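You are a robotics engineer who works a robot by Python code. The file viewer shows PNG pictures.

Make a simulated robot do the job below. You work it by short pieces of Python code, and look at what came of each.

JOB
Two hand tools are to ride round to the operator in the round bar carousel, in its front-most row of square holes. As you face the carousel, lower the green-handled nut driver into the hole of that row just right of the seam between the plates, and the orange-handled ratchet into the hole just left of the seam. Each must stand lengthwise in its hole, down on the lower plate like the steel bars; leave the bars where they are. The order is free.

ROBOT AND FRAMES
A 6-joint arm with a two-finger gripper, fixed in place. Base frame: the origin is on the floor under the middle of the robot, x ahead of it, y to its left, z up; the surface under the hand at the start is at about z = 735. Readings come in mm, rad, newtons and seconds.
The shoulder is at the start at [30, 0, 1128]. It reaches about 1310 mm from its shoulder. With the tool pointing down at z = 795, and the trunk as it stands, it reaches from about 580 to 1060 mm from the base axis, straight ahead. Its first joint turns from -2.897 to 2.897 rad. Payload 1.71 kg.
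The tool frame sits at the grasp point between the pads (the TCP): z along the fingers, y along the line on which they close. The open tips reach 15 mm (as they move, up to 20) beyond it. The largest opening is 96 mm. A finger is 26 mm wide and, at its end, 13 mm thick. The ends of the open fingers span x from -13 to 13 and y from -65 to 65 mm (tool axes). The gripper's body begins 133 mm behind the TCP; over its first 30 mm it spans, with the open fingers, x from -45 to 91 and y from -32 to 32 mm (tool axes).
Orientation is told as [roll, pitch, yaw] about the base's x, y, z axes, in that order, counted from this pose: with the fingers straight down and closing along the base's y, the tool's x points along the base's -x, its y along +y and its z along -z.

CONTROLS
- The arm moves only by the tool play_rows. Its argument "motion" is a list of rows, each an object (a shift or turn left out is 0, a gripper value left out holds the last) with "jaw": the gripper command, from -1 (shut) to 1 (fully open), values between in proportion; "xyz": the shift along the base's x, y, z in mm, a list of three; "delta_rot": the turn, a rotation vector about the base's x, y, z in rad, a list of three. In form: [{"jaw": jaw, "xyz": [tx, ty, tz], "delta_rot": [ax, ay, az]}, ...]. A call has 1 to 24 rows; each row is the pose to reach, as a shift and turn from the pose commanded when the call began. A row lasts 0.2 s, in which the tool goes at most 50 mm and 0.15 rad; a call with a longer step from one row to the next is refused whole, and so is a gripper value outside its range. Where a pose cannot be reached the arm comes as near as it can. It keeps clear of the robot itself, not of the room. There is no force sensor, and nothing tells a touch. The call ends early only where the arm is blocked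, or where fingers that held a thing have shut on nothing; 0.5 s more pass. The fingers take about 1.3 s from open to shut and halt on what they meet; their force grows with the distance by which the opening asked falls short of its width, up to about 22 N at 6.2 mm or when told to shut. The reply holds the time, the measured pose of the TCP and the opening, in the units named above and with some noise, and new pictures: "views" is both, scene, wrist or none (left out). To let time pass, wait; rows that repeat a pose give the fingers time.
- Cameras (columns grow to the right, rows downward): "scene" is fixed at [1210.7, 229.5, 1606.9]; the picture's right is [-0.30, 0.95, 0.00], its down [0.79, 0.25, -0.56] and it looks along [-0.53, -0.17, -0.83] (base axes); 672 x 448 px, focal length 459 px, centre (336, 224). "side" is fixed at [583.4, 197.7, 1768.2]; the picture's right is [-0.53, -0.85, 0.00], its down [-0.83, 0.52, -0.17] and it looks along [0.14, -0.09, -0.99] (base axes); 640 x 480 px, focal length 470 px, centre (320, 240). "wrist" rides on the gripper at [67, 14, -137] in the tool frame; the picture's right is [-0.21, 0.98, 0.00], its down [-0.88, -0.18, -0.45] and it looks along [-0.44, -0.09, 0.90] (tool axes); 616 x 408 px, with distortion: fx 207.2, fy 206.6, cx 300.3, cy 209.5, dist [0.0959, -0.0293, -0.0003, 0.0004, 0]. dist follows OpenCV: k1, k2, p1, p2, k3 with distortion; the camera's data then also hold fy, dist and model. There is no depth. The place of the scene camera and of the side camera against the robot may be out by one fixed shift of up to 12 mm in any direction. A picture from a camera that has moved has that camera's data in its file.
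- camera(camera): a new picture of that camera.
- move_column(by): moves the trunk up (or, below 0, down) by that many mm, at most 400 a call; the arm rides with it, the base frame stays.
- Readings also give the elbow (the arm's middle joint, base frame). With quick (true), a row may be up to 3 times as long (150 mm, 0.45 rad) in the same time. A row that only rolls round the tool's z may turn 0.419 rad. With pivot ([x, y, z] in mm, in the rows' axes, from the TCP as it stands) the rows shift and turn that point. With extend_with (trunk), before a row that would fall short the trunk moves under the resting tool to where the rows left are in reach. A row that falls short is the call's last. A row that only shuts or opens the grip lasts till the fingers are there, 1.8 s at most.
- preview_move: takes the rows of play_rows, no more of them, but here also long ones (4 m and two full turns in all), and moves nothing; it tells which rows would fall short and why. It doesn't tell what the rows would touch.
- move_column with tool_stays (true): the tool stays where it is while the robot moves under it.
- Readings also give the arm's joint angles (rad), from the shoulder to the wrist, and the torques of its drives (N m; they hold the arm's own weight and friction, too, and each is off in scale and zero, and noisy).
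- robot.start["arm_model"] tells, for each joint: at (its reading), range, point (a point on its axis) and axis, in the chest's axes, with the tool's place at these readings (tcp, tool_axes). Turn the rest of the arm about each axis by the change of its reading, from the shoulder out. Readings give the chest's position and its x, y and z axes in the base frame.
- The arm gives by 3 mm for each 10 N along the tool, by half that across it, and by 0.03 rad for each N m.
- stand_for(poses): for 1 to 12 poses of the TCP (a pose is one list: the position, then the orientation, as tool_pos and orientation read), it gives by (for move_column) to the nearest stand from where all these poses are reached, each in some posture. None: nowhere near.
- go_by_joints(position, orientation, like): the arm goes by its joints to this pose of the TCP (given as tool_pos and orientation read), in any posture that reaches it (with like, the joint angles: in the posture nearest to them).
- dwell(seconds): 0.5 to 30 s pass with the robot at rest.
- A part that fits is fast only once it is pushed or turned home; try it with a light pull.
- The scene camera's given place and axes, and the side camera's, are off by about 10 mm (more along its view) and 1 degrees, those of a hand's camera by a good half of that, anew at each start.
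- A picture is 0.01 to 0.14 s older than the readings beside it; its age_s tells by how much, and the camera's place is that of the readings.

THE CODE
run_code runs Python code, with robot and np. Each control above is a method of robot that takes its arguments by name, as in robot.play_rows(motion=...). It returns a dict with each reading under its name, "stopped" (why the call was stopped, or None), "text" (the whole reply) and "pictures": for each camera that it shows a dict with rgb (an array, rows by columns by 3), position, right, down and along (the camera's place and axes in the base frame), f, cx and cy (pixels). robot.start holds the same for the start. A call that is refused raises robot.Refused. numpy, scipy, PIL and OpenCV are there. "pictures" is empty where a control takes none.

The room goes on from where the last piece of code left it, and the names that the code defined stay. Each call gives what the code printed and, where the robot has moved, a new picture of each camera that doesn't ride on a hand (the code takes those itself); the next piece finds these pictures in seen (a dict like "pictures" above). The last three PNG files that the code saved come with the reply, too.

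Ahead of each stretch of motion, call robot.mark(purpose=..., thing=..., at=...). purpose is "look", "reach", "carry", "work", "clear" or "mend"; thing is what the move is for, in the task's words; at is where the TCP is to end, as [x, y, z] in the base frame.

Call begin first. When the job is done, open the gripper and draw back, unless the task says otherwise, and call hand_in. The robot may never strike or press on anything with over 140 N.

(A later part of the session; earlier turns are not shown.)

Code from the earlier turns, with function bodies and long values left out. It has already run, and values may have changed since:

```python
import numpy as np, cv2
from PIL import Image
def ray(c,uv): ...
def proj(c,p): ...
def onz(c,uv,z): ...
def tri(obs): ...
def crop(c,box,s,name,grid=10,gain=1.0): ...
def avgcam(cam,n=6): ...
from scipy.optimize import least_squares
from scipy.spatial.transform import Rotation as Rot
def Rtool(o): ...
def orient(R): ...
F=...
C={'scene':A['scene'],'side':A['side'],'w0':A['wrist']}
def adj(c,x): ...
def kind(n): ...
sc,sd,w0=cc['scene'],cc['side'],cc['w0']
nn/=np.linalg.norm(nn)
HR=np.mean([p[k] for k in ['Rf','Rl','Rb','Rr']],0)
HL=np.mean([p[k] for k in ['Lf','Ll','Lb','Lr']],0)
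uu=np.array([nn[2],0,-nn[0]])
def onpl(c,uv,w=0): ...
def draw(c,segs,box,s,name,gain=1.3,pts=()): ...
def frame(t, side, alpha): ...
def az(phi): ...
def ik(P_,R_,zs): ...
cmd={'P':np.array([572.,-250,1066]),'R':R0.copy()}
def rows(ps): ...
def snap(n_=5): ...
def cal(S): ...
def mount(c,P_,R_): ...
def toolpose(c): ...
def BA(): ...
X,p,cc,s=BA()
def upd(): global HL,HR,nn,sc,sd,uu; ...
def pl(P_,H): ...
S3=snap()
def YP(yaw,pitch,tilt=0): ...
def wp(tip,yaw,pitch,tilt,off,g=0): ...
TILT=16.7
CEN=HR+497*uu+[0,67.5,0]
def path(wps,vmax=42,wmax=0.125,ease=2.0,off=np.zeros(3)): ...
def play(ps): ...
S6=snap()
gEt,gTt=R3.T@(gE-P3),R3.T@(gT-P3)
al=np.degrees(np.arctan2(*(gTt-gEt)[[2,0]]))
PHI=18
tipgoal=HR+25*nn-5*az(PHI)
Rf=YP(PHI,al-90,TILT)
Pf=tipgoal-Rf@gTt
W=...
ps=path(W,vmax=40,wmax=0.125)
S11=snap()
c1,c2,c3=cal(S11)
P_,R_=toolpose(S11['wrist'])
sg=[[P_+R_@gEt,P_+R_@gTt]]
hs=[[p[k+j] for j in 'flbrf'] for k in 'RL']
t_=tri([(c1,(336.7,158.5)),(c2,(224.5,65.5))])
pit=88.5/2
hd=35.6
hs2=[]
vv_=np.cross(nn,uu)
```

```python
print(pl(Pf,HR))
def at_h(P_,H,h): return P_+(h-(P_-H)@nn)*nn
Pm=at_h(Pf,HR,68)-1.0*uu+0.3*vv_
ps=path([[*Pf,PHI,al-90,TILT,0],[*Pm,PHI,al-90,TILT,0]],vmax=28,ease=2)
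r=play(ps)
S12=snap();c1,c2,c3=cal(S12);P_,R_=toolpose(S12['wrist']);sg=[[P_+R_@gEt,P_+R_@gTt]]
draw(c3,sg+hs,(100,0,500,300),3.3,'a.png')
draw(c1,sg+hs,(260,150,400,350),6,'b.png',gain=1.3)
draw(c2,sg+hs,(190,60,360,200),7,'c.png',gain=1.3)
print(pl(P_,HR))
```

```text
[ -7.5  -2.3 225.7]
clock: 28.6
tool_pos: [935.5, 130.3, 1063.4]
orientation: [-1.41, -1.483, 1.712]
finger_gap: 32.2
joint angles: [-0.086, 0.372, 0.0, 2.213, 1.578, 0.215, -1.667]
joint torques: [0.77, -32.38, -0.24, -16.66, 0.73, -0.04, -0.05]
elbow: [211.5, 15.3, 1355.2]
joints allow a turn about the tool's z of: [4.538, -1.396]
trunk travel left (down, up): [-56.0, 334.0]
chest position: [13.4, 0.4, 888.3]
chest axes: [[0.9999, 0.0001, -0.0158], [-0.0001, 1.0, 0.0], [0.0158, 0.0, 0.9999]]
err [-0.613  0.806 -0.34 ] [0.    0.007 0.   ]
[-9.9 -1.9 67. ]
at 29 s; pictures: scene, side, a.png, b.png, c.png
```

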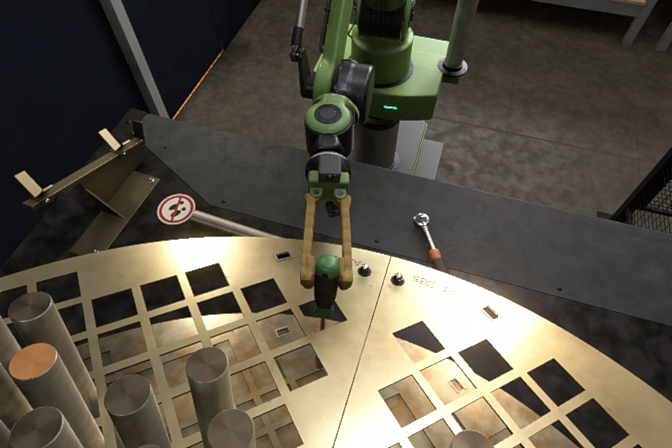

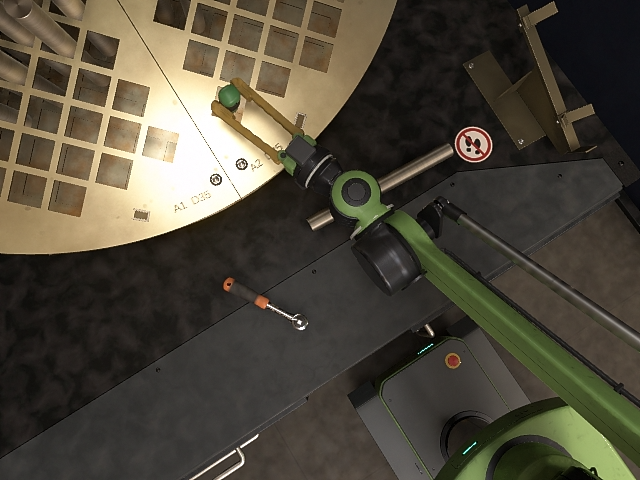

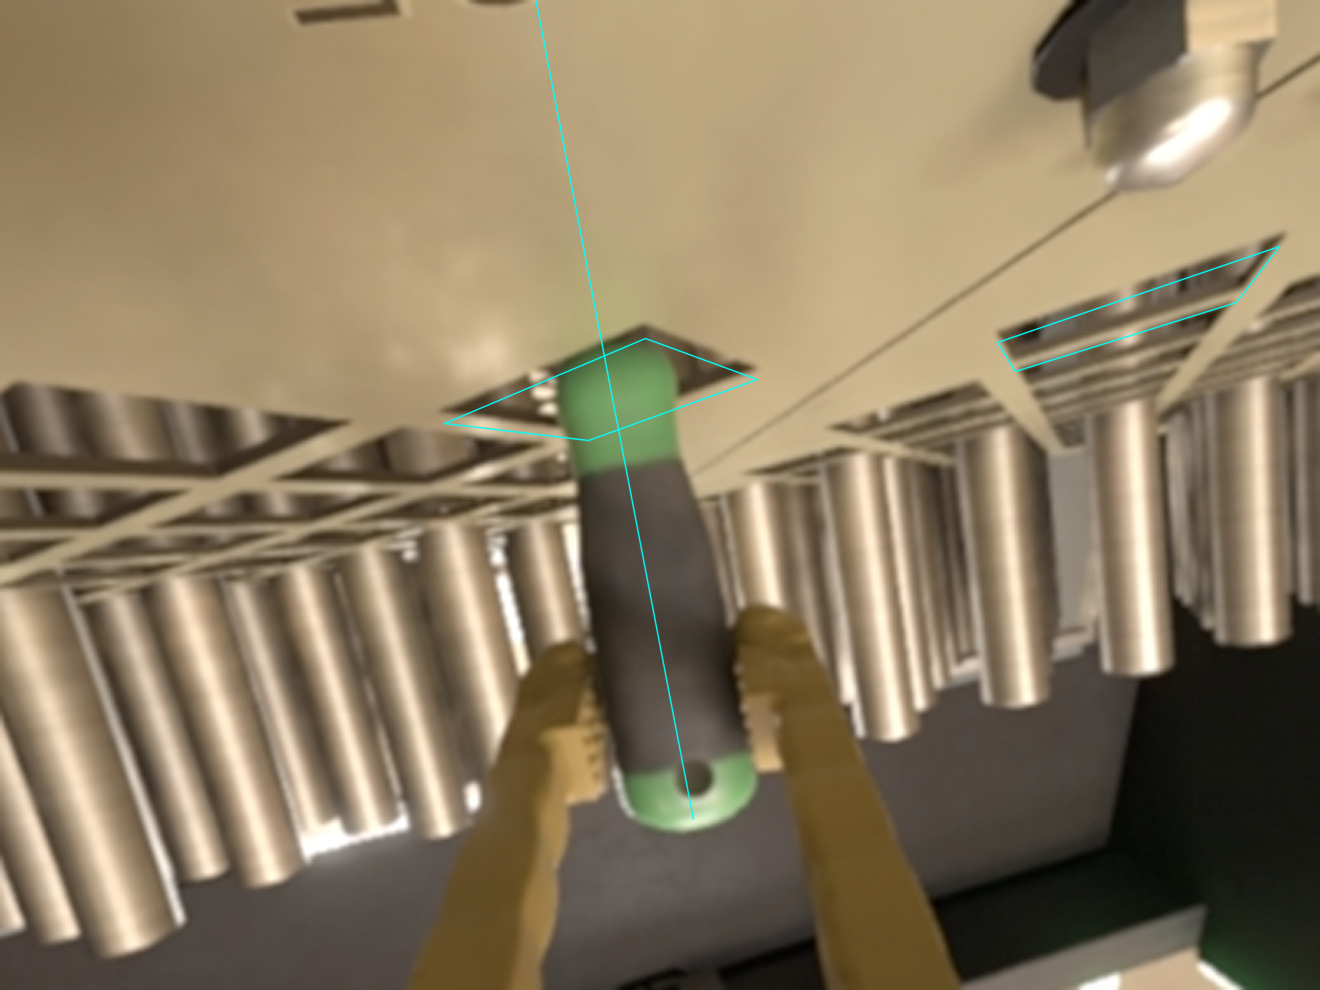

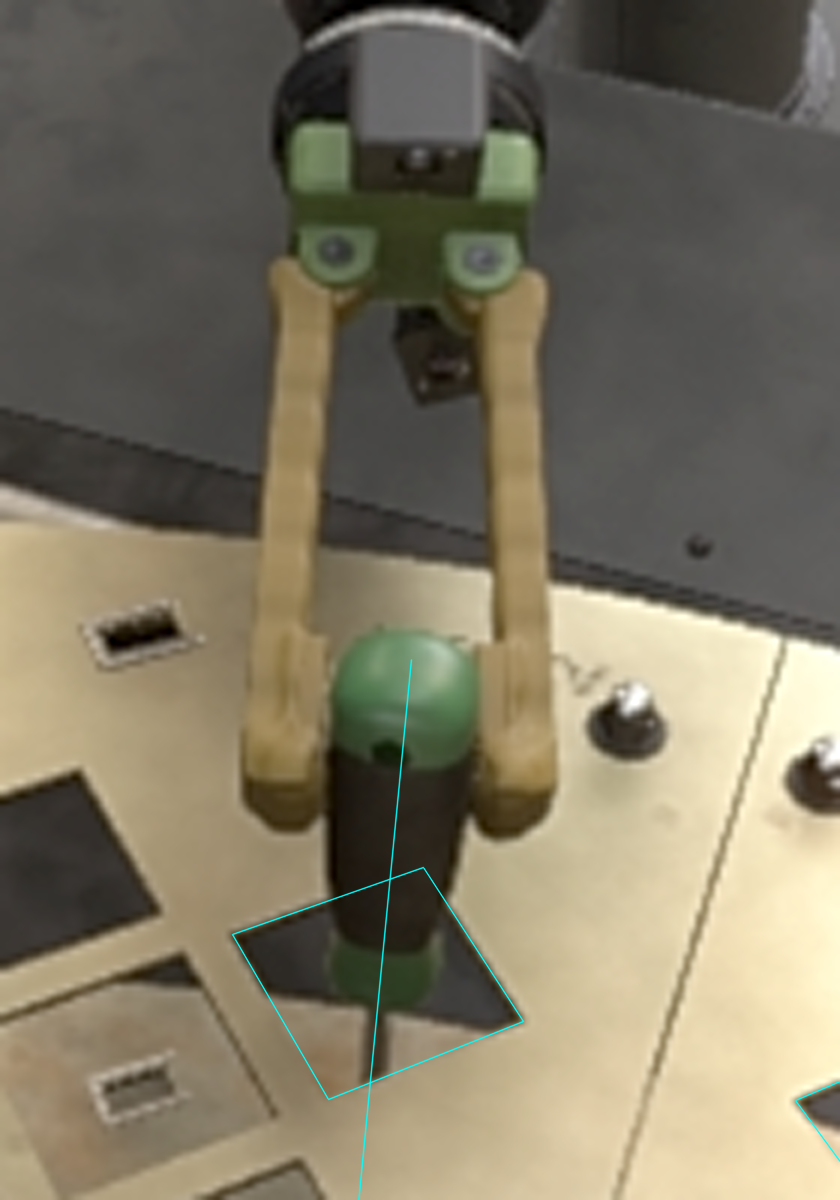

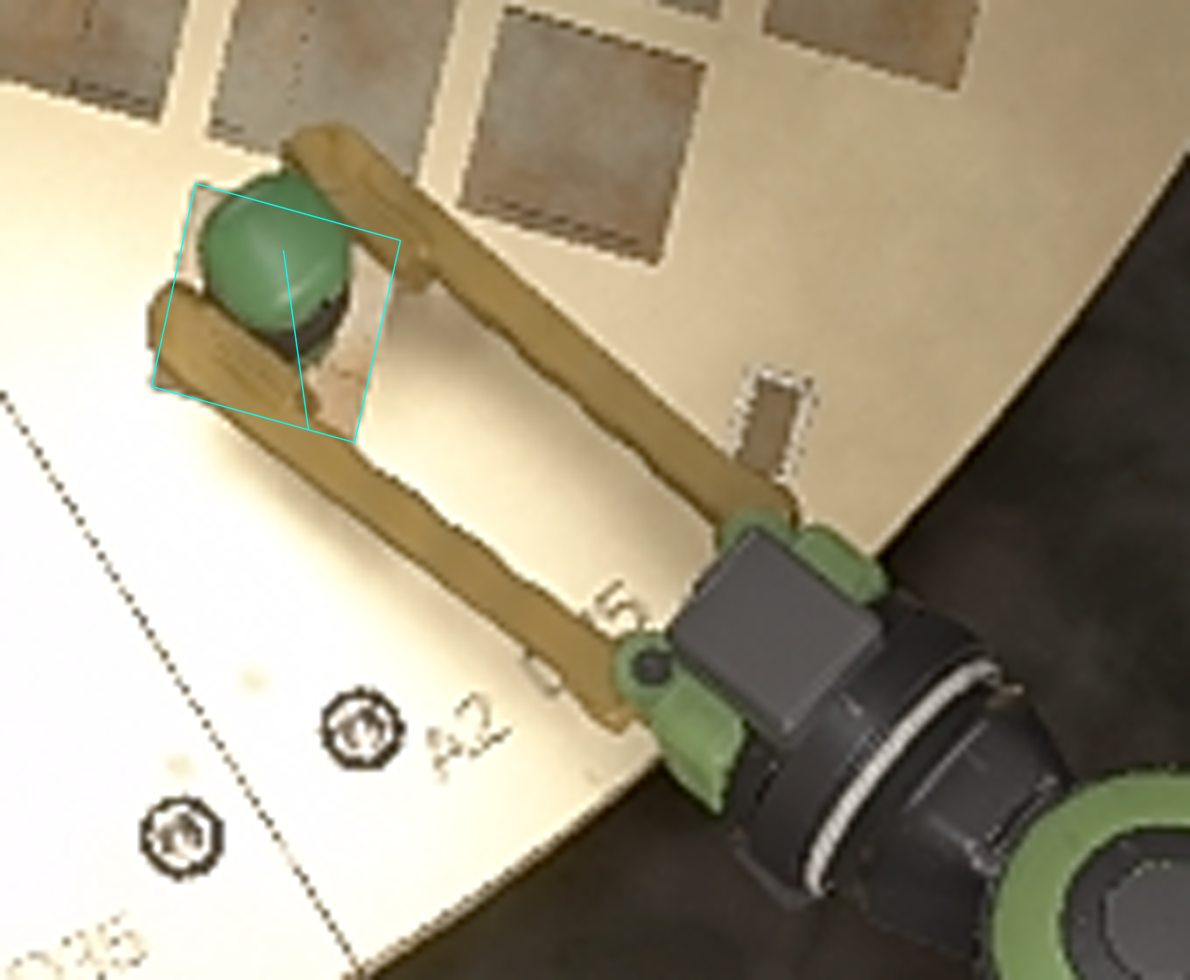

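```python
C['w12']=S12['wrist']
f=lambda x,y:(100+x/3.3-0.5,y/3.3-0.5)
for k,uv in dict(Rf=f(645,324),Rl=f(758,368),Rr=f(441,412),Lf=f(1285,235),Lr=f(997,333)).items(): F[k]['w12']=uv
C['w6']=S6['wrist'];F['s1']['w6']=(263.7,224.2);F['sq']['w6']=(303.3,281.3)
C['w3']=S3['wrist'];F['s1']['w3']=(150+193/3.5-.5,860/3.5-.5)
HR0=HR.copy()
X,p,cc,s=BA();upd();vv_=np.cross(nn,uu)
for k in ['Rf','Rl','Rr','Lf','Lr','s1','sq','ohole','sign','seam']: print(k,p[k].round(1),[np.round(proj(cc[c],p[k])-uv,1).tolist() for c,uv in F[k].items()])
for k in ['pRl','pRb','slotRlow','slotR','seam']: print(k,pl(p[k],HR))
rim=np.array([onpl(sd,uv) for uv in [(241.2,198.7),(320,133),(150,237),(0,253.5),(396.5,0),(50,254)]]+[onpl(sc,uv) for uv in [(260,236.3),(470,281.5),(390.3,255.7)]])
q=np.array([pl(a,HR) for a in rim]);sol=least_squares(lambda x:np.hypot(q[:,0]-x[0],q[:,1]-x[1])-x[2],[450,60,600]);print(sol.x,sol.fun)
CEN=HR+sol.x[0]*uu+sol.x[1]*vv_;RAD=sol.x[2]
print('tcp',pl(P_,HR),'cmd',pl(cmd['P'],HR),'tip',pl(P_+R_@gTt,HR),'end',pl(P_+R_@gEt,HR))
for v in [(79,5,-132.5),(74.4,26.8,-132.5),(60,1,-142),(55,23,-142),(32,0,-145)]:
    q=pl(P_+R_@np.array(v),CEN);print(v,round(np.hypot(q[0],q[1])-RAD,1),q[2])
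```

```text
pad [  8.573  40.996 -24.229] 
E [[ 0.159 -0.207 -0.015 -0.    -0.     0.   ]
 [ 0.042 -0.225 -0.241  0.001  0.    -0.   ]
 [-0.322 -0.121  0.134 -0.    -0.001 -0.   ]
 [-0.118  0.228  0.051 -0.     0.    -0.   ]
 [ 0.221 -0.148  0.131  0.001  0.001  0.   ]
 [-0.011  0.48  -0.084 -0.001 -0.    -0.   ]] 
X [[ 1.689 -3.92  13.185 -0.003 -0.     0.005]
 [ 4.998  3.884  3.995 -0.009  0.007  0.   ]
 [-1.01  -1.026 -0.92  -0.002  0.002 -0.009]] 25.916903835861856
[[0.5, -0.3], [-0.5, -0.3], [0.5, -0.2], [-0.2, 0.3], [0.1, -0.1], [-0.1, -0.1], [0.2, -0.5], [0.6, -0.0], [0.1, -0.1], [-0.8, 0.2]]
[-0.286 -0.001  0.958] 16.64856285236187 [964.082 131.686 999.923] [ 963.964  266.682 1000.113]
Rf [929.6 131.7 989.8] [[0.0, -0.1], [-0.3, 0.2], [-0.1, 0.1], [-0.1, -0.0]]
Rl [964.  167.2 999.7] [[0.1, -0.0], [0.0, -0.0], [0.1, -0.1], [-0.1, 0.1]]
Rr [ 964.1   95.8 1000.1] [[0.1, -0.0], [-0.3, 0.4], [-0.5, 0.2], [0.0, 0.0]]
Lf [929.4 266.4 989.8] [[-0.0, -0.2], [-0.2, 0.1], [-0.1, -0.1]]
Lr [ 964.2  230.7 1000.2] [[-0.3, 0.2], [0.0, -0.1], [0.2, 0.0]]
s1 [664.5 148.7 735.7] [[-0.1, 0.2], [0.2, -0.3], [0.1, -0.2], [-0.1, -0.1], [-0.4, -0.1], [0.5, -0.1], [-0.0, 0.2]]
sq [588.3 232.5 766.3] [[0.3, -0.5], [0.0, -0.0], [-0.3, -0.2], [-0.1, 0.1], [-0.3, -0.0]]
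ohole [736.4 317.7 759.1] [[0.0, -0.1], [0.1, 0.3], [0.1, 0.0]]
sign [ 717.5 -316.5  734.7] [[0.2, -0.0], [-0.1, 0.0], [-0.0, 0.1], [-0.2, 0.0]]
seam [822.  198.7 957.4] [[0.3, -0.1], [0.1, -0.3]]
pRl [  -5.    32.3 -193. ]
pRb [  34.    -0.1 -197. ]
slotRlow [ -85.6  -92.5 -194. ]
slotR [-83.6 -92.5   1.6]
seam [-148.3   67.    -0.1]
[494.021  69.348 642.151] [ 0.473 -0.927 -1.768  0.188 -0.015 -0.086  0.733  1.827 -0.425]
tcp [-9.9 -2.  68.1] cmd [-8.5 -2.1 69.2] tip [  -8.1   -1.1 -132.6] end [-6.8 -1.1 98.2]
(79, 5, -132.5) 15.3 30.4
(74.4, 26.8, -132.5) 17.5 34.9
(60, 1, -142) 18.4 51.3
(55, 23, -142) 20.3 56.2
(32, 0, -145) 13.1 79.0
at 29 s; pictures: none, as the robot has not moved
```

```python
Pe=HR-6.0*uu-1.0*vv_+19.5*nn
ps=path([[*Pm,PHI,al-90,TILT,0],[*Pe,PHI,al-90,TILT-0.5,0]],vmax=16,ease=1.5)
r=play(ps)
S13=snap();c1,c2,c3=cal(S13);P_,R_=toolpose(S13['wrist']);sg=[[P_+R_@gEt,P_+R_@gTt]]
hs=[[p[k+j] for j in 'flbrf'] for k in 'RL']
draw(c3,[],(0,0,616,408),2,'a.png')
draw(c1,sg+hs,(250,190,400,420),5,'b.png',gain=1.3)
draw(c2,sg+hs,(190,60,360,200),7,'c.png',gain=1.3)
print(pl(P_,HR),pl(P_+R_@gTt,HR))
```

```text
clock: 30.1
tool_pos: [952.3, 130.4, 1016.0]
orientation: [-1.314, -1.484, 1.612]
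finger_gap: 32.2
joint angles: [-0.086, 0.457, 0.0, 2.29, 1.538, 0.215, -1.628]
joint torques: [1.07, -33.91, -0.15, -15.49, 0.59, -0.04, -0.06]
elbow: [249.1, 17.8, 1337.7]
joints allow a turn about the tool's z of: [4.538, -1.396]
trunk travel left (down, up): [-56.0, 334.0]
chest position: [13.4, 0.4, 888.3]
chest axes: [[0.9999, 0.0, -0.0157], [0.0, 1.0, 0.0], [0.0157, 0.0, 0.9999]]
err [-0.447 -0.262 -0.885] [ 0.     0.007 -0.004]
[-7.4 -0.8 18.6] [  -7.6   -0.2 -182.1]
at 30 s; pictures: scene, side, a.png, b.png, c.png
```

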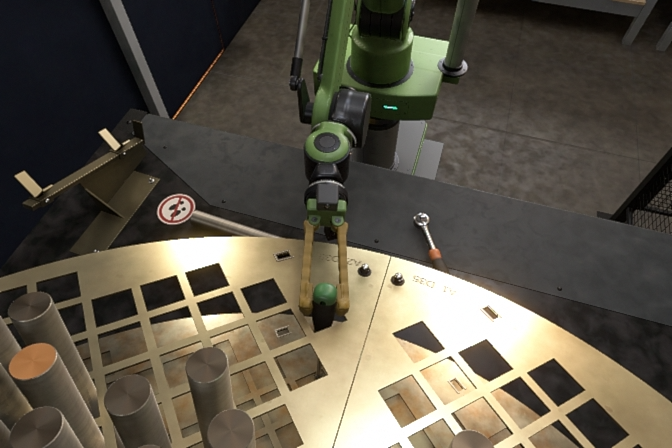

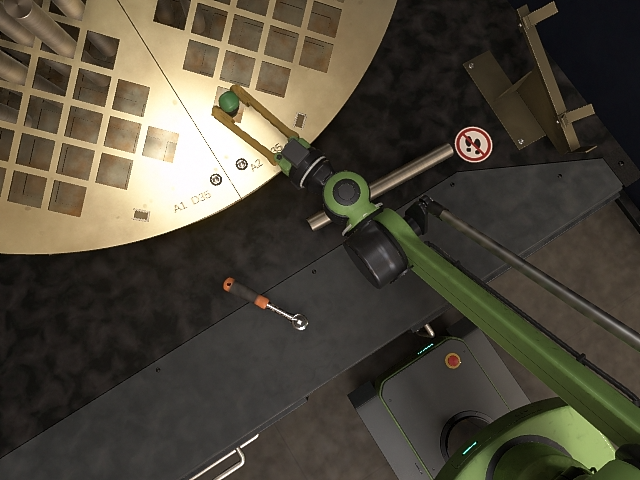

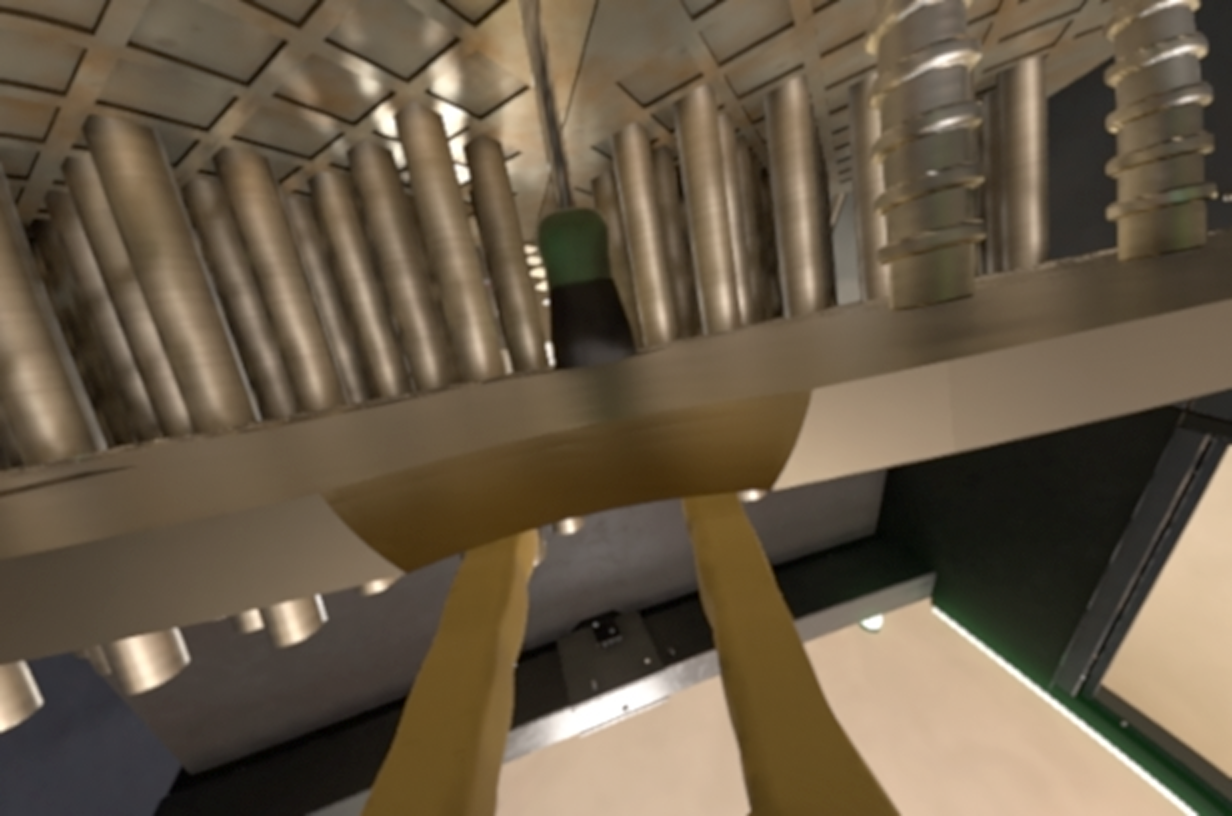

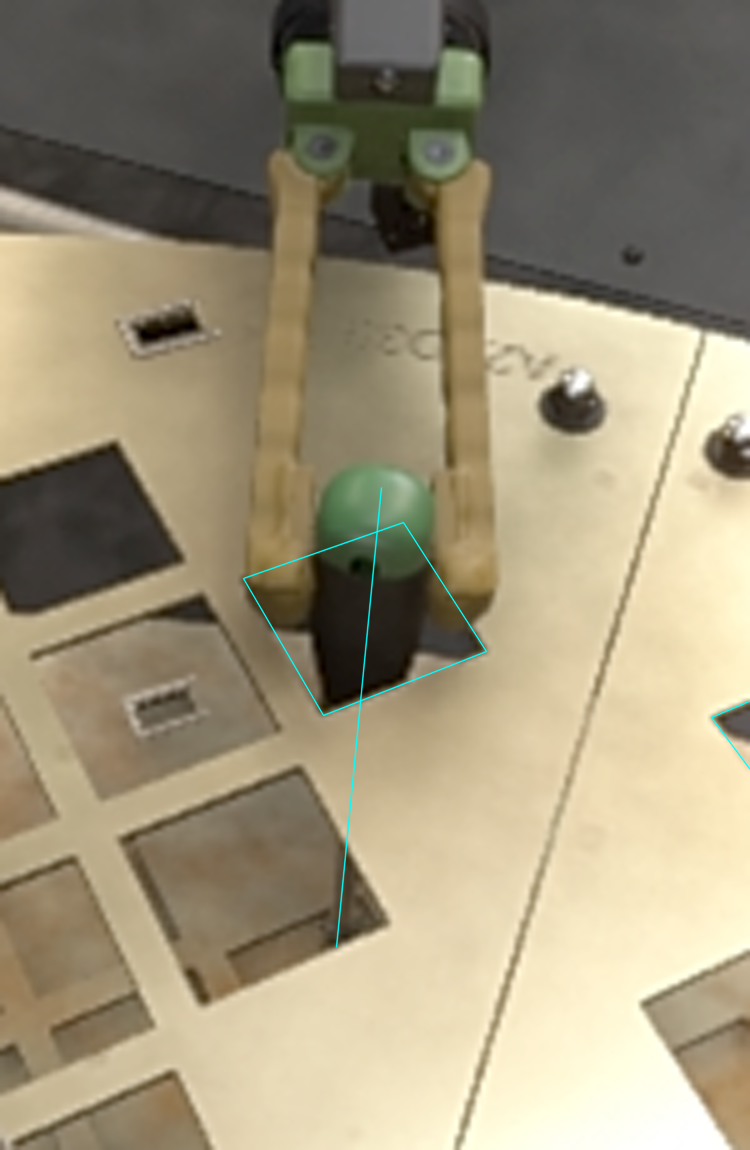

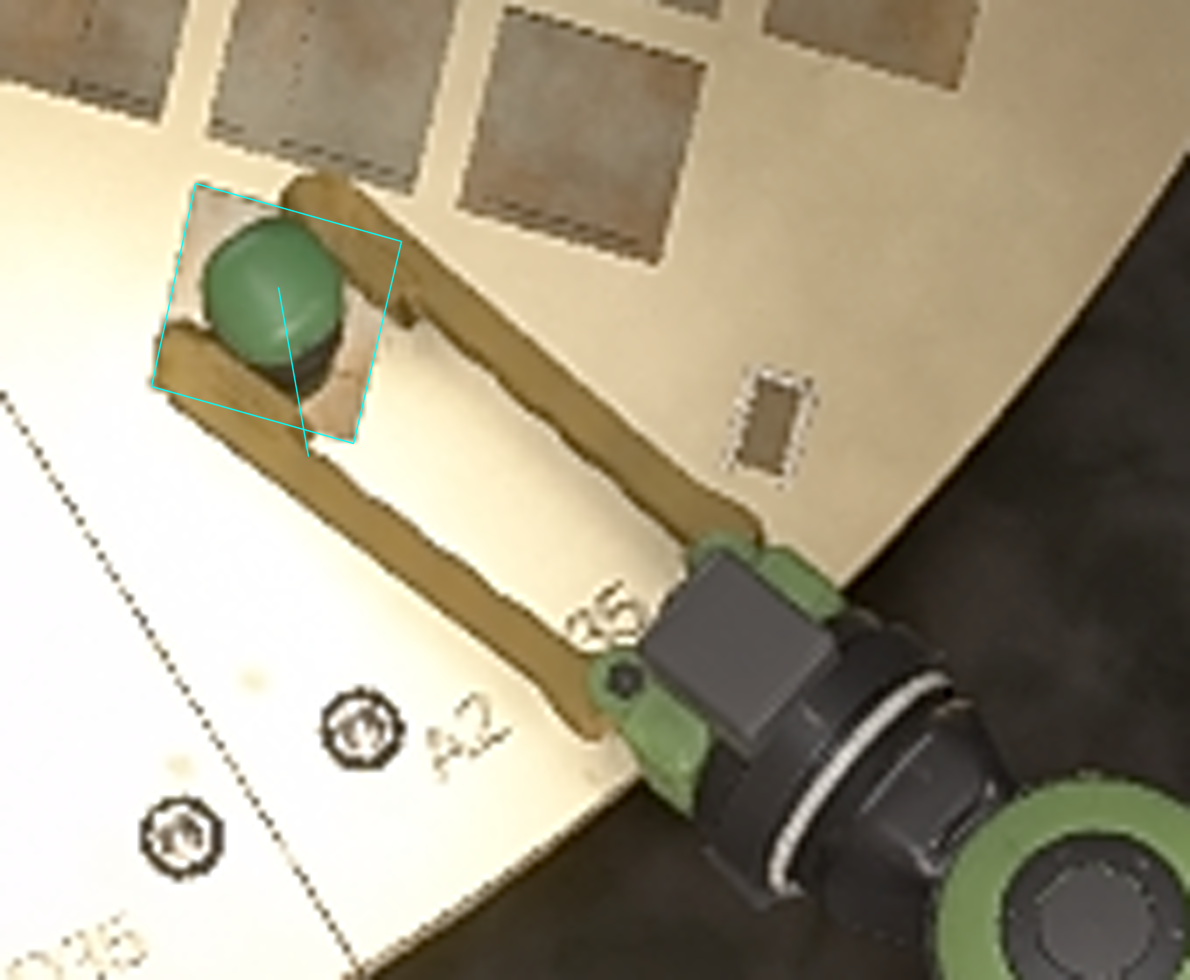

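```python
robot.mark(purpose='clear',thing='green-handled nut driver',at=[float(v) for v in Pe])
r=play([(cmd['P'],cmd['R'],58)])
S14=snap();c1,c2,c3=cal(S14)
draw(c3,[],(0,0,616,408),2,'a.png')
draw(c1,hs+[[p['R'+j]-197*nn for j in 'flbrf']],(250,190,400,420),5,'b.png',gain=1.3)
draw(c2,hs,(190,60,360,200),7,'c.png',gain=1.3)
```

```text
clock: 30.8
tool_pos: [952.5, 130.0, 1016.2]
orientation: [-1.382, -1.487, 1.683]
finger_gap: 58.1
joint angles: [-0.084, 0.459, 0.0, 2.292, 1.567, 0.215, -1.655]
joint torques: [1.12, -34.36, 0.18, -14.65, 0.59, -0.02, -0.03]
elbow: [249.4, 15.7, 1335.7]
joints allow a turn about the tool's z of: [4.538, -1.396]
trunk travel left (down, up): [-56.0, 334.0]
chest position: [13.4, 0.4, 888.3]
chest axes: [[0.9999, 0.0, -0.0158], [0.0, 1.0, 0.0], [0.0158, 0.0, 0.9999]]
err [-0.247 -0.662 -0.685] [ 0.004  0.001 -0.001]
at 31 s; pictures: scene, side, a.png, b.png, c.png
```

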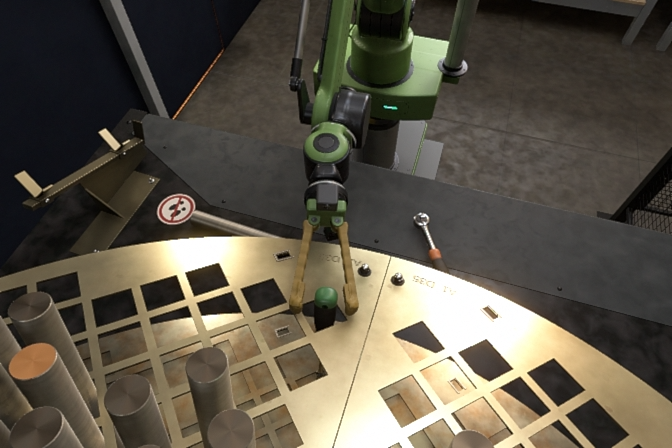

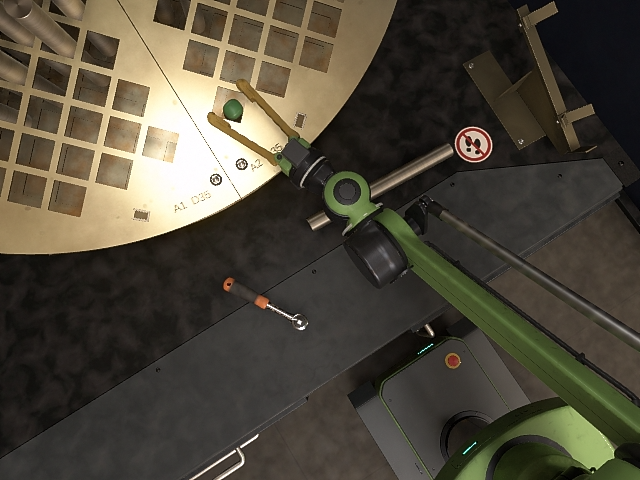

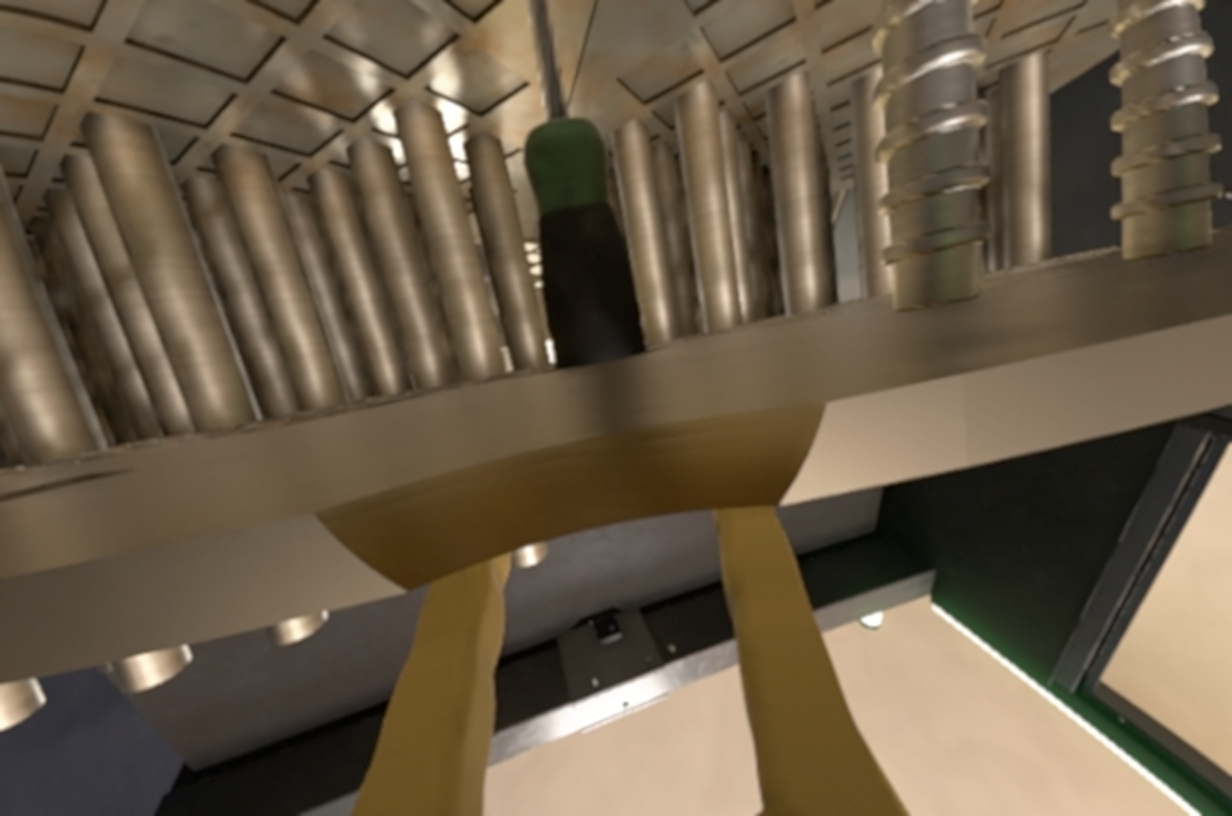

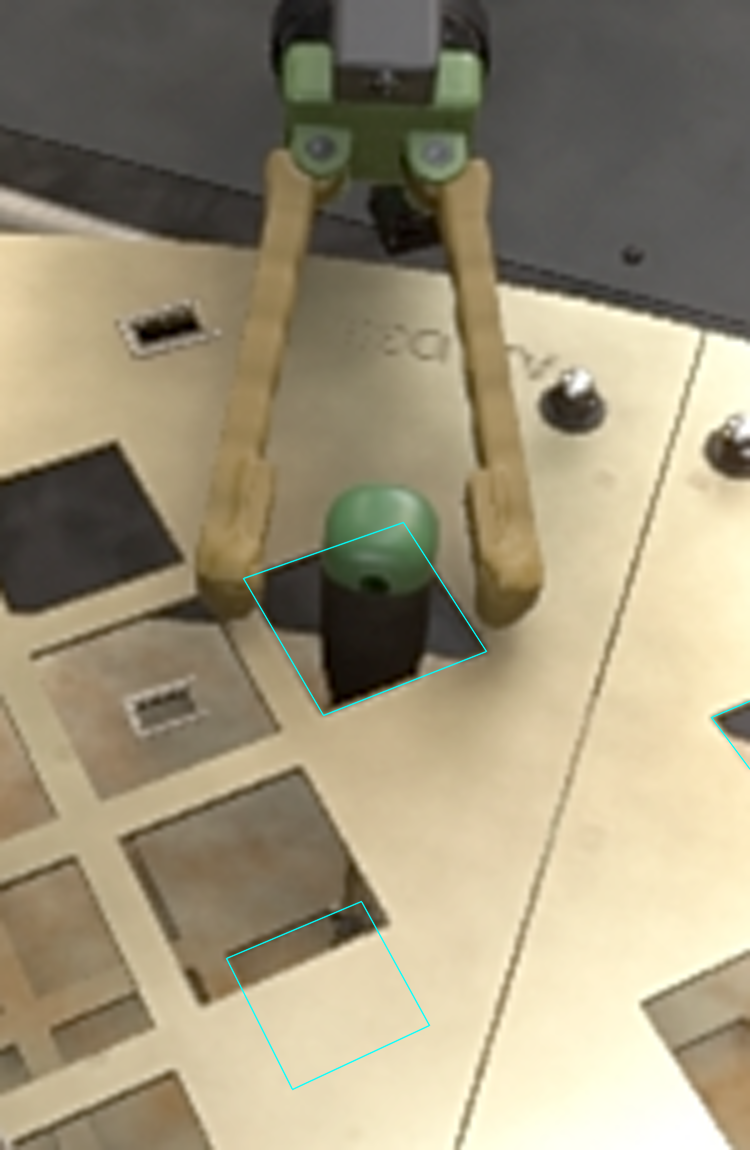

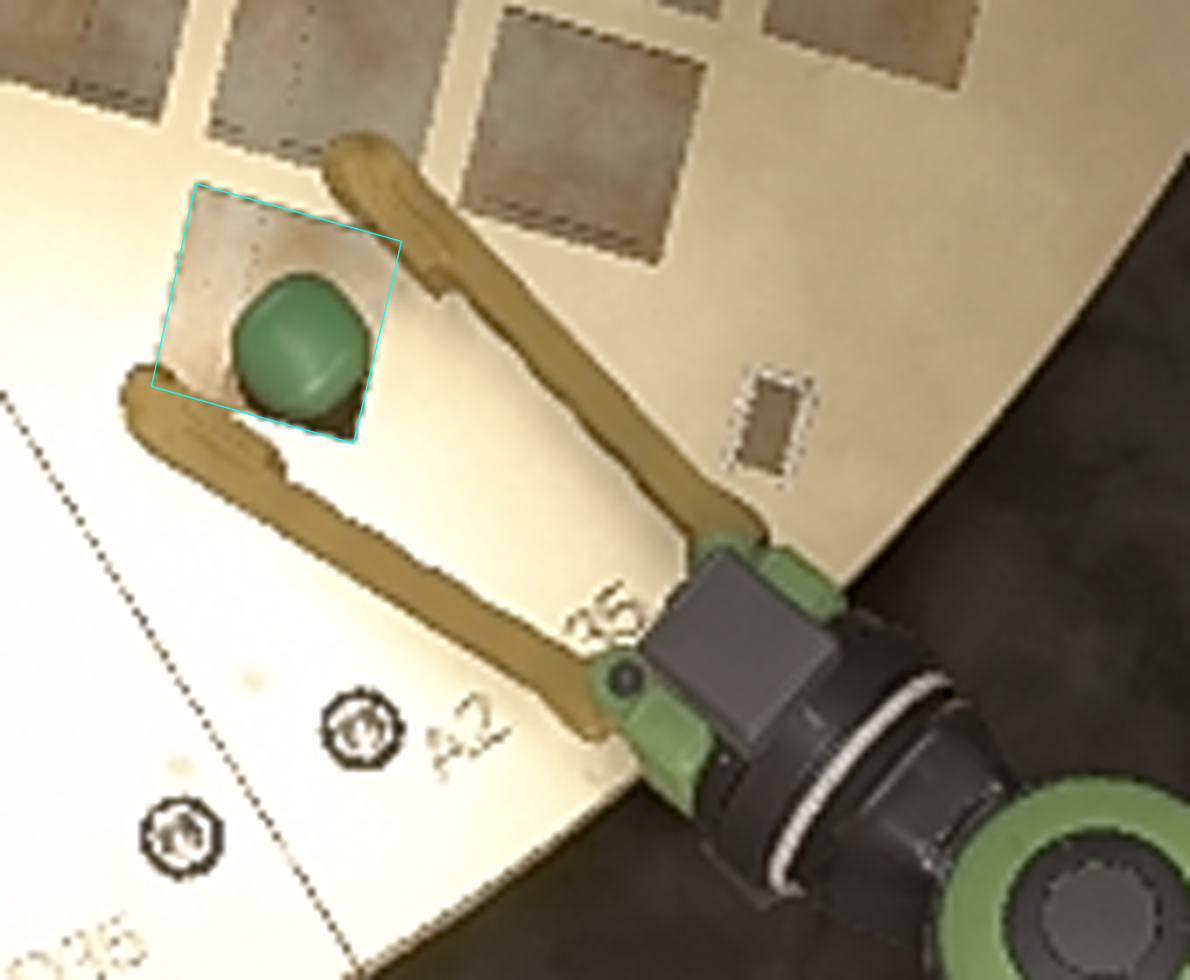

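```python
for w in (-197,-200): print('tip',pl(onpl(c1,(318.6,374.3),w),HR))
t_=tri([(c1,(325.7,296.5)),(c2,(232.6,109))]);print('cap after',pl(t_[0],HR),t_[1])
t_=tri([(c1,(324.8,292.8)),(c2,(228.5,101.5))]);print('cap before',pl(t_[0],HR),t_[1])
w13=cal(S13)[2]
def ons(c,uv,s_,H):
    o,d=ray(c,uv);return pl(o+d*((H+s_*uu-o)@uu)/(d@uu),H)
print('collar edge',ons(w13,(290,141.3),-5.5,HR),ons(c3,(286.7,104),-15,HR))
P_,R_=toolpose(S11['wrist']);k1,k2,k3=cal(S11)
segs=[[P_+R_@np.array([0,y,z]) for y in (-35,35)] for z in (-20,-10,0,10,20)]+[[P_+R_@np.array([0,y,z]) for z in (-30,25)] for y in (-16,16)]
draw(k2,segs,(190,30,270,110),13,'a.png',gain=1.2)
a=draw(cal(S13)[0],[],(295,345,335,390),14,None,gain=1.8);b=draw(c1,[],(295,345,335,390),14,None,gain=1.8)
Image.fromarray(np.hstack([a,b])).save('b.png')
crop(S3['wrist'],(60,290,330,408),5,'c.png',gain=1.5)
w2=cc['w2']
for z in (746,748):
    for a_,b_ in [((135.5,348.5),(137,380.5)),((160,340.5),(165,368.5)),((188,332.5),(191,355.5))]:
        a,b=onz(w2,a_,z),onz(w2,b_,z);print(z,((a+b)/2).round(1),abs((a-b)@[-.503,.864,0]).round(1))
    for a_,b_ in [((234.3,279),(228,291.7)),((258,293.8),(253.3,302.8)),((298,312.9),(301.5,329.8))]:
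        a,b=onz(sd,a_,z),onz(sd,b_,z);print(z,'side',((a+b)/2).round(1),np.linalg.norm(a-b).round(1))
    print('end',onz(w2,(116.2,371),z),onz(sd,(222.7,280.9),z),'tip',onz(w2,(297.3,308),z-2),onz(sd,(306.8,325.3),z-2))
```

```text
tip [ -25.9   -2.1 -197. ]
tip [ -27.7   -2.5 -200. ]
cap after [-13.1  -0.3  19. ] [0.4 0.4]
cap before [-2.8  0.6 38.1] [0.5 0.5]
collar edge [ -5.5   0.7 -32.1] [-15.   -0.6 -53. ]
746 [735.5 318.9 746. ] 31.6
746 [708.9 303.4 746. ] 28.8
746 [681.7 287.4 746. ] 23.2
746 side [731.9 316.3 746. ] 30.1
746 side [680.1 285.9 746. ] 21.5
746 side [588.3 231.5 746. ] 36.3
end [756.341 330.04  746.   ] [749.881 326.892 746.   ] tip [572.556 229.744 744.   ] [573.185 223.242 744.   ]
748 [734.  317.3 748. ] 31.3
748 [707.6 301.9 748. ] 28.6
748 [680.7 286.1 748. ] 23.0
748 side [731.6 316.1 748. ] 30.1
748 side [679.9 285.7 748. ] 21.4
748 side [588.3 231.4 748. ] 36.2
end [754.647 328.365 748.   ] [749.543 326.633 748.   ] tip [572.451 228.943 746.   ] [573.194 223.187 746.   ]
at 31 s; pictures: a.png, b.png, c.png
```

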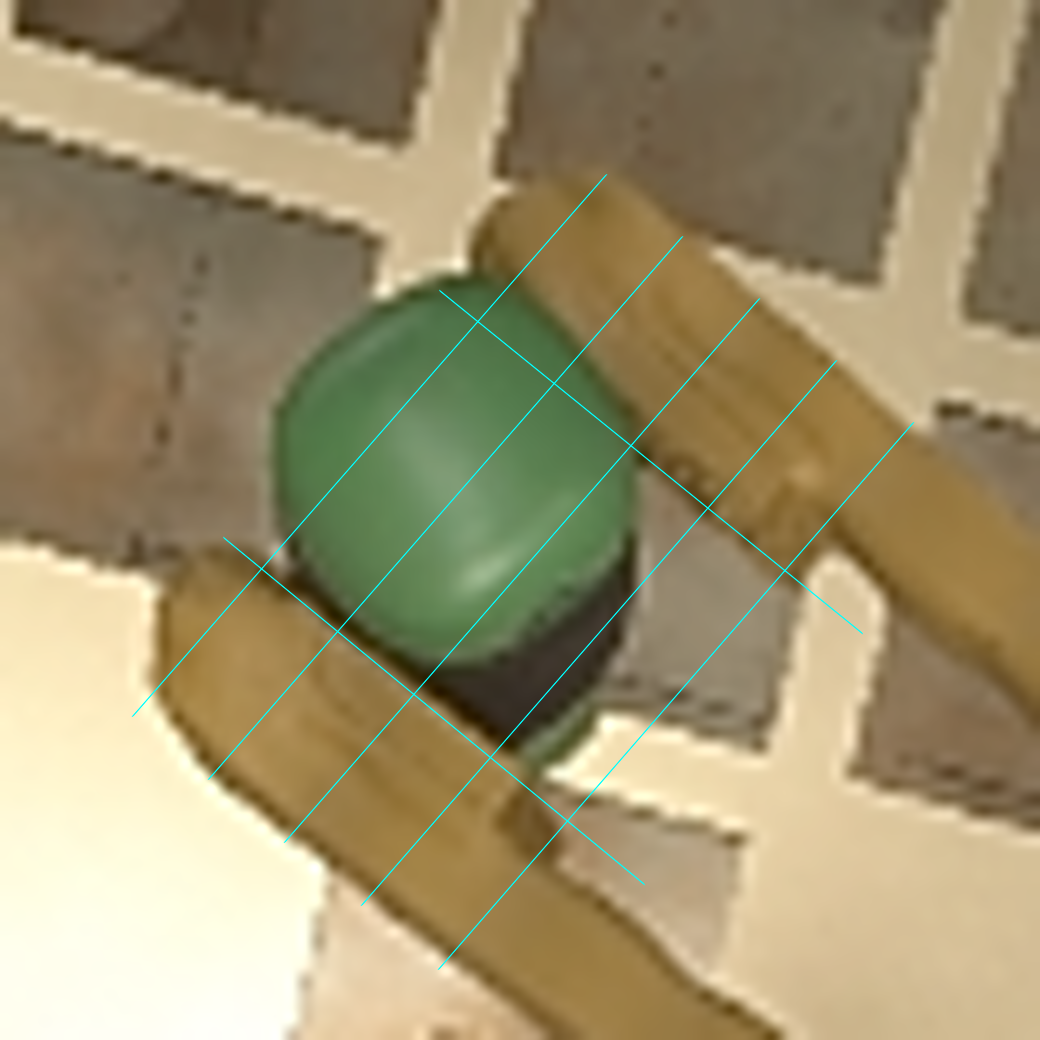

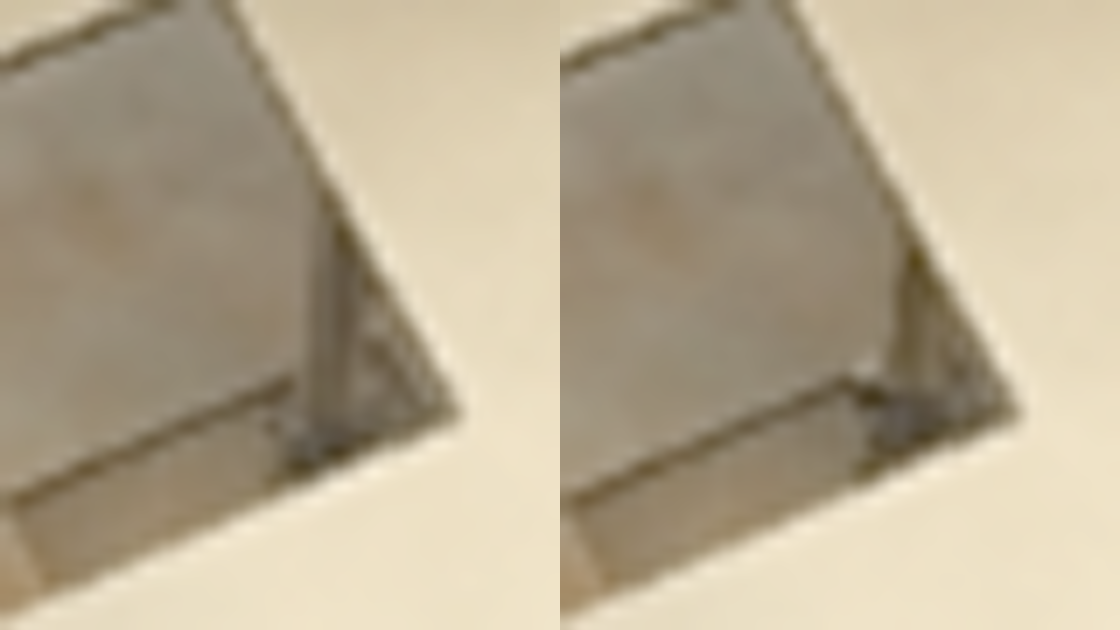

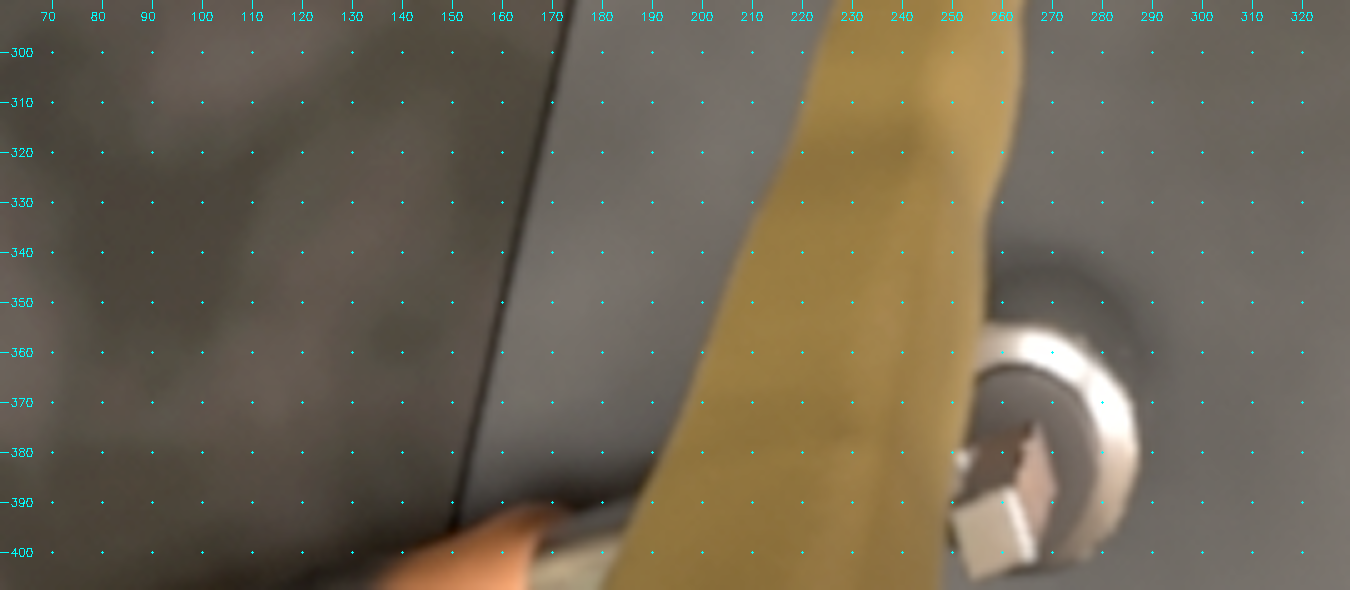

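```python
def handpts(P_,R_,gap,zs=888):
    L=[]
    for z in np.linspace(-135,19,12):
        yo=30+(gap/2+14-30)*(z+135)/154
        for x in (-12,12):
            for y in (yo,-yo,yo-13,13-yo): L.append((x,y,z))
    nf=len(L)
    for z in (-145,-165,-190,-215):
        for a in np.linspace(0,6.28,12): L.append((37*np.cos(a),37*np.sin(a),z))
    L+=[(79,5,-132.5),(74.4,26.8,-132.5),(60,1,-142),(55,23,-142),(91,7,-155),(86,29,-155),(-47,15,-140),(-47,-15,-140),(-52,15,-175),(-52,-15,-175)]
    Q=list(P_+np.array(L)@R_.T)
    j=ik(P_,R_,zs);M=Rot.from_euler('ZX',[-j[0],j[3]]).as_matrix();Wc=P_-252*R_[:,2]
    for a in np.linspace(0,6.28,24):
        for y in (-45,0,45): Q.append(Wc+M@[45*np.cos(a),y,45*np.sin(a)])
    return np.array(Q),nf
NUTS=[onpl(sd,(241.2,163.6)),onpl(sd,(215.5,179))];print([pl(a,HL) for a in NUTS])
GTOP=HR-13*uu+15*nn
def clear(Q):
    d=Q-CEN;w=d@nn;rr=np.linalg.norm(d-np.outer(w,nn),axis=1)-RAD
    dd=np.hypot(np.maximum(rr,0),np.maximum(np.abs(w+1.5)-1.5,0))
    dn=min((np.linalg.norm(Q-(a+11*nn),axis=1)-12).min() for a in NUTS)
    return round(dd.min()),round(dn),round((np.linalg.norm(Q-GTOP,axis=1)-19).min())
def report(ps,tip=None):
    for P_,R_,g in ps:
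        Q,nf=handpts(P_,R_,max(g,29))
        print(P_.round(),'fing',clear(Q[:nf]),'body',clear(Q[nf:]),ik(P_,R_,888).round(2),*(['tip',(P_+R_@tip).round(),clear(np.array([P_+R_@tip*f for f in (.4,.6,.8,1)]))] if tip is not None else []))
oE=np.array([750.5,327,747]);oT=np.array([573,223,744.5]);to=(oT-oE)/np.linalg.norm(oT-oE);OY=np.degrees(np.arctan2(-to[1],-to[0]));print(OY)
Ro=YP(OY,11);Ox=oE+27*to;Ot=Ox-Ro[:,2]*8.8;Opre=Ot+[0,0,62];print(Ot)
W=[[*cmd['P'],PHI,al-90,TILT-.5,58],[*(cmd['P']-45*az(PHI)+28*nn),PHI+1,-72,14,58],[805,165,1015,24,-55,3,58],[742,255,930,28,-18,0,58],[*Opre,OY,11,0,58]]
ps=path(W,vmax=40,wmax=0.125);report(ps+[(Ot,Ro,50)])
print(len(ps),robot.preview_move(motion=rows(ps+[(Ot,Ro,50)]))['text'])
```

```text
[array([-96.6, -99.8,  -0. ]), array([-96.9, -47.8,  -0. ])]
30.366698324589105
[728.655 314.2   755.31 ]
[ 941.  126. 1021.] fing (10, 24, 6) body (23, 82, 136) [-0.08  0.47  2.29  1.46  0.23 -1.54]
[ 917.  118. 1030.] fing (24, 29, 11) body (46, 103, 159) [-0.06  0.41  2.28  1.34  0.25 -1.43]
[ 879.  120. 1030.] fing (34, 20, 36) body (90, 138, 196) [-0.06  0.32  2.26  1.03  0.31 -1.12]
[ 852.  131. 1027.] fing (36, 17, 53) body (123, 164, 216) [-0.08  0.26  2.21  0.75  0.39 -0.85]
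[ 830.  145. 1023.] fing (36, 32, 65) body (149, 185, 226) [-0.1   0.21  2.16  0.56  0.48 -0.66]
[ 811.  160. 1017.] fing (35, 37, 80) body (170, 199, 232) [-0.13  0.18  2.11  0.43  0.58 -0.53]
[ 793.  176. 1009.] fing (31, 37, 98) body (185, 199, 236) [-0.16  0.17  2.07  0.32  0.69 -0.43]
[779. 192. 997.] fing (28, 40, 116) body (189, 194, 235) [-0.2   0.17  2.04  0.24  0.8  -0.35]
[766. 208. 983.] fing (26, 53, 136) body (185, 186, 231) [-0.23  0.19  2.02  0.17  0.91 -0.29]
[756. 224. 966.] fing (29, 71, 156) body (177, 175, 226) [-0.27  0.23  2.01  0.12  1.03 -0.24]
[748. 240. 948.] fing (43, 84, 177) body (160, 158, 221) [-0.3   0.27  2.    0.08  1.15 -0.2 ]
[742. 256. 928.] fing (57, 96, 194) body (138, 140, 216) [-0.33  0.33  2.    0.05  1.27 -0.17]
[737. 272. 905.] fing (65, 104, 206) body (112, 123, 214) [-0.36  0.4   2.01  0.03  1.39 -0.14]
[733. 286. 878.] fing (68, 109, 215) body (82, 113, 214) [-0.38  0.48  2.02  0.01  1.51 -0.13]
[730. 301. 849.] fing (64, 112, 222) body (52, 109, 204) [-0.41  0.57  2.04 -0.01  1.64 -0.11]
[729. 310. 828.] fing (57, 116, 230) body (39, 105, 202) [-0.42  0.63  2.06 -0.02  1.72 -0.11]
[729. 314. 817.] fing (55, 120, 234) body (33, 102, 203) [-0.43  0.66  2.06 -0.02  1.76 -0.1 ]
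[729. 314. 755.] fing (90, 148, 256) body (17, 92, 200) [-0.43  0.73  2.17 -0.02  1.76 -0.1 ]
17 every row is in reach
at 31 s; pictures: scene, side
```

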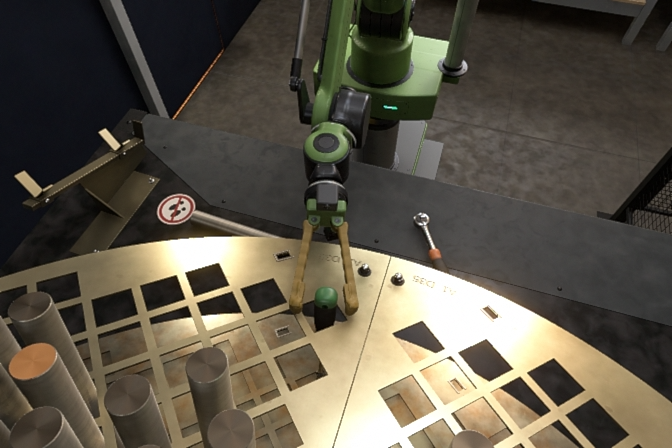

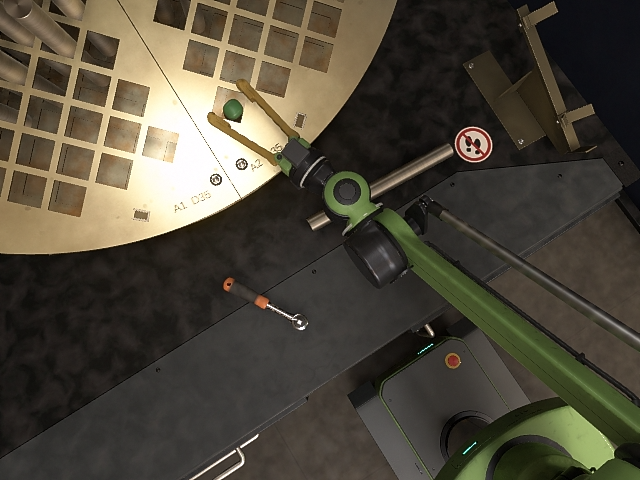

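```python
W[2]=[802,163,1024,24,-55,3,58]
ps=path(W,vmax=40,wmax=0.125)
robot.mark(purpose='reach',thing='orange-handled ratchet',at=[float(v) for v in Ot])
r=play(ps)
S15=snap();c1,c2,c3=cal(S15)
draw(c3,[[oE,oT]],(200,0,420,250),5,'a.png',pts=[Ox,p['ohole'],p['sq']])
draw(c1,hs,(290,120,560,390),4.5,'b.png',gain=1.3)
Q,nf=handpts(*toolpose(S15['wrist']),58)
draw(c2,hs,(110,150,330,360),5,'c.png',gain=1.3,pts=Q[-72:])
```

```text
clock: 34.7
tool_pos: [728.3, 314.3, 815.7]
orientation: [0.002, 0.19, 0.528]
finger_gap: 58.1
joint angles: [-0.436, 0.625, 0.0, 2.065, -0.021, 1.745, -0.093]
joint torques: [-0.16, -39.2, -0.18, -16.49, 0.0, 0.25, 0.05]
elbow: [298.8, 123.2, 1294.4]
joints allow a turn about the tool's z of: [2.967, -2.793]
trunk travel left (down, up): [-56.0, 334.0]
chest position: [13.3, 0.4, 888.3]
chest axes: [[0.9999, 0.0, -0.0157], [0.0, 1.0, 0.0], [0.0157, 0.0, 0.9999]]
err [-0.355  0.1   -1.61 ] [ 0.003 -0.001 -0.002]
at 35 s; pictures: scene, side, a.png, b.png, c.png
```

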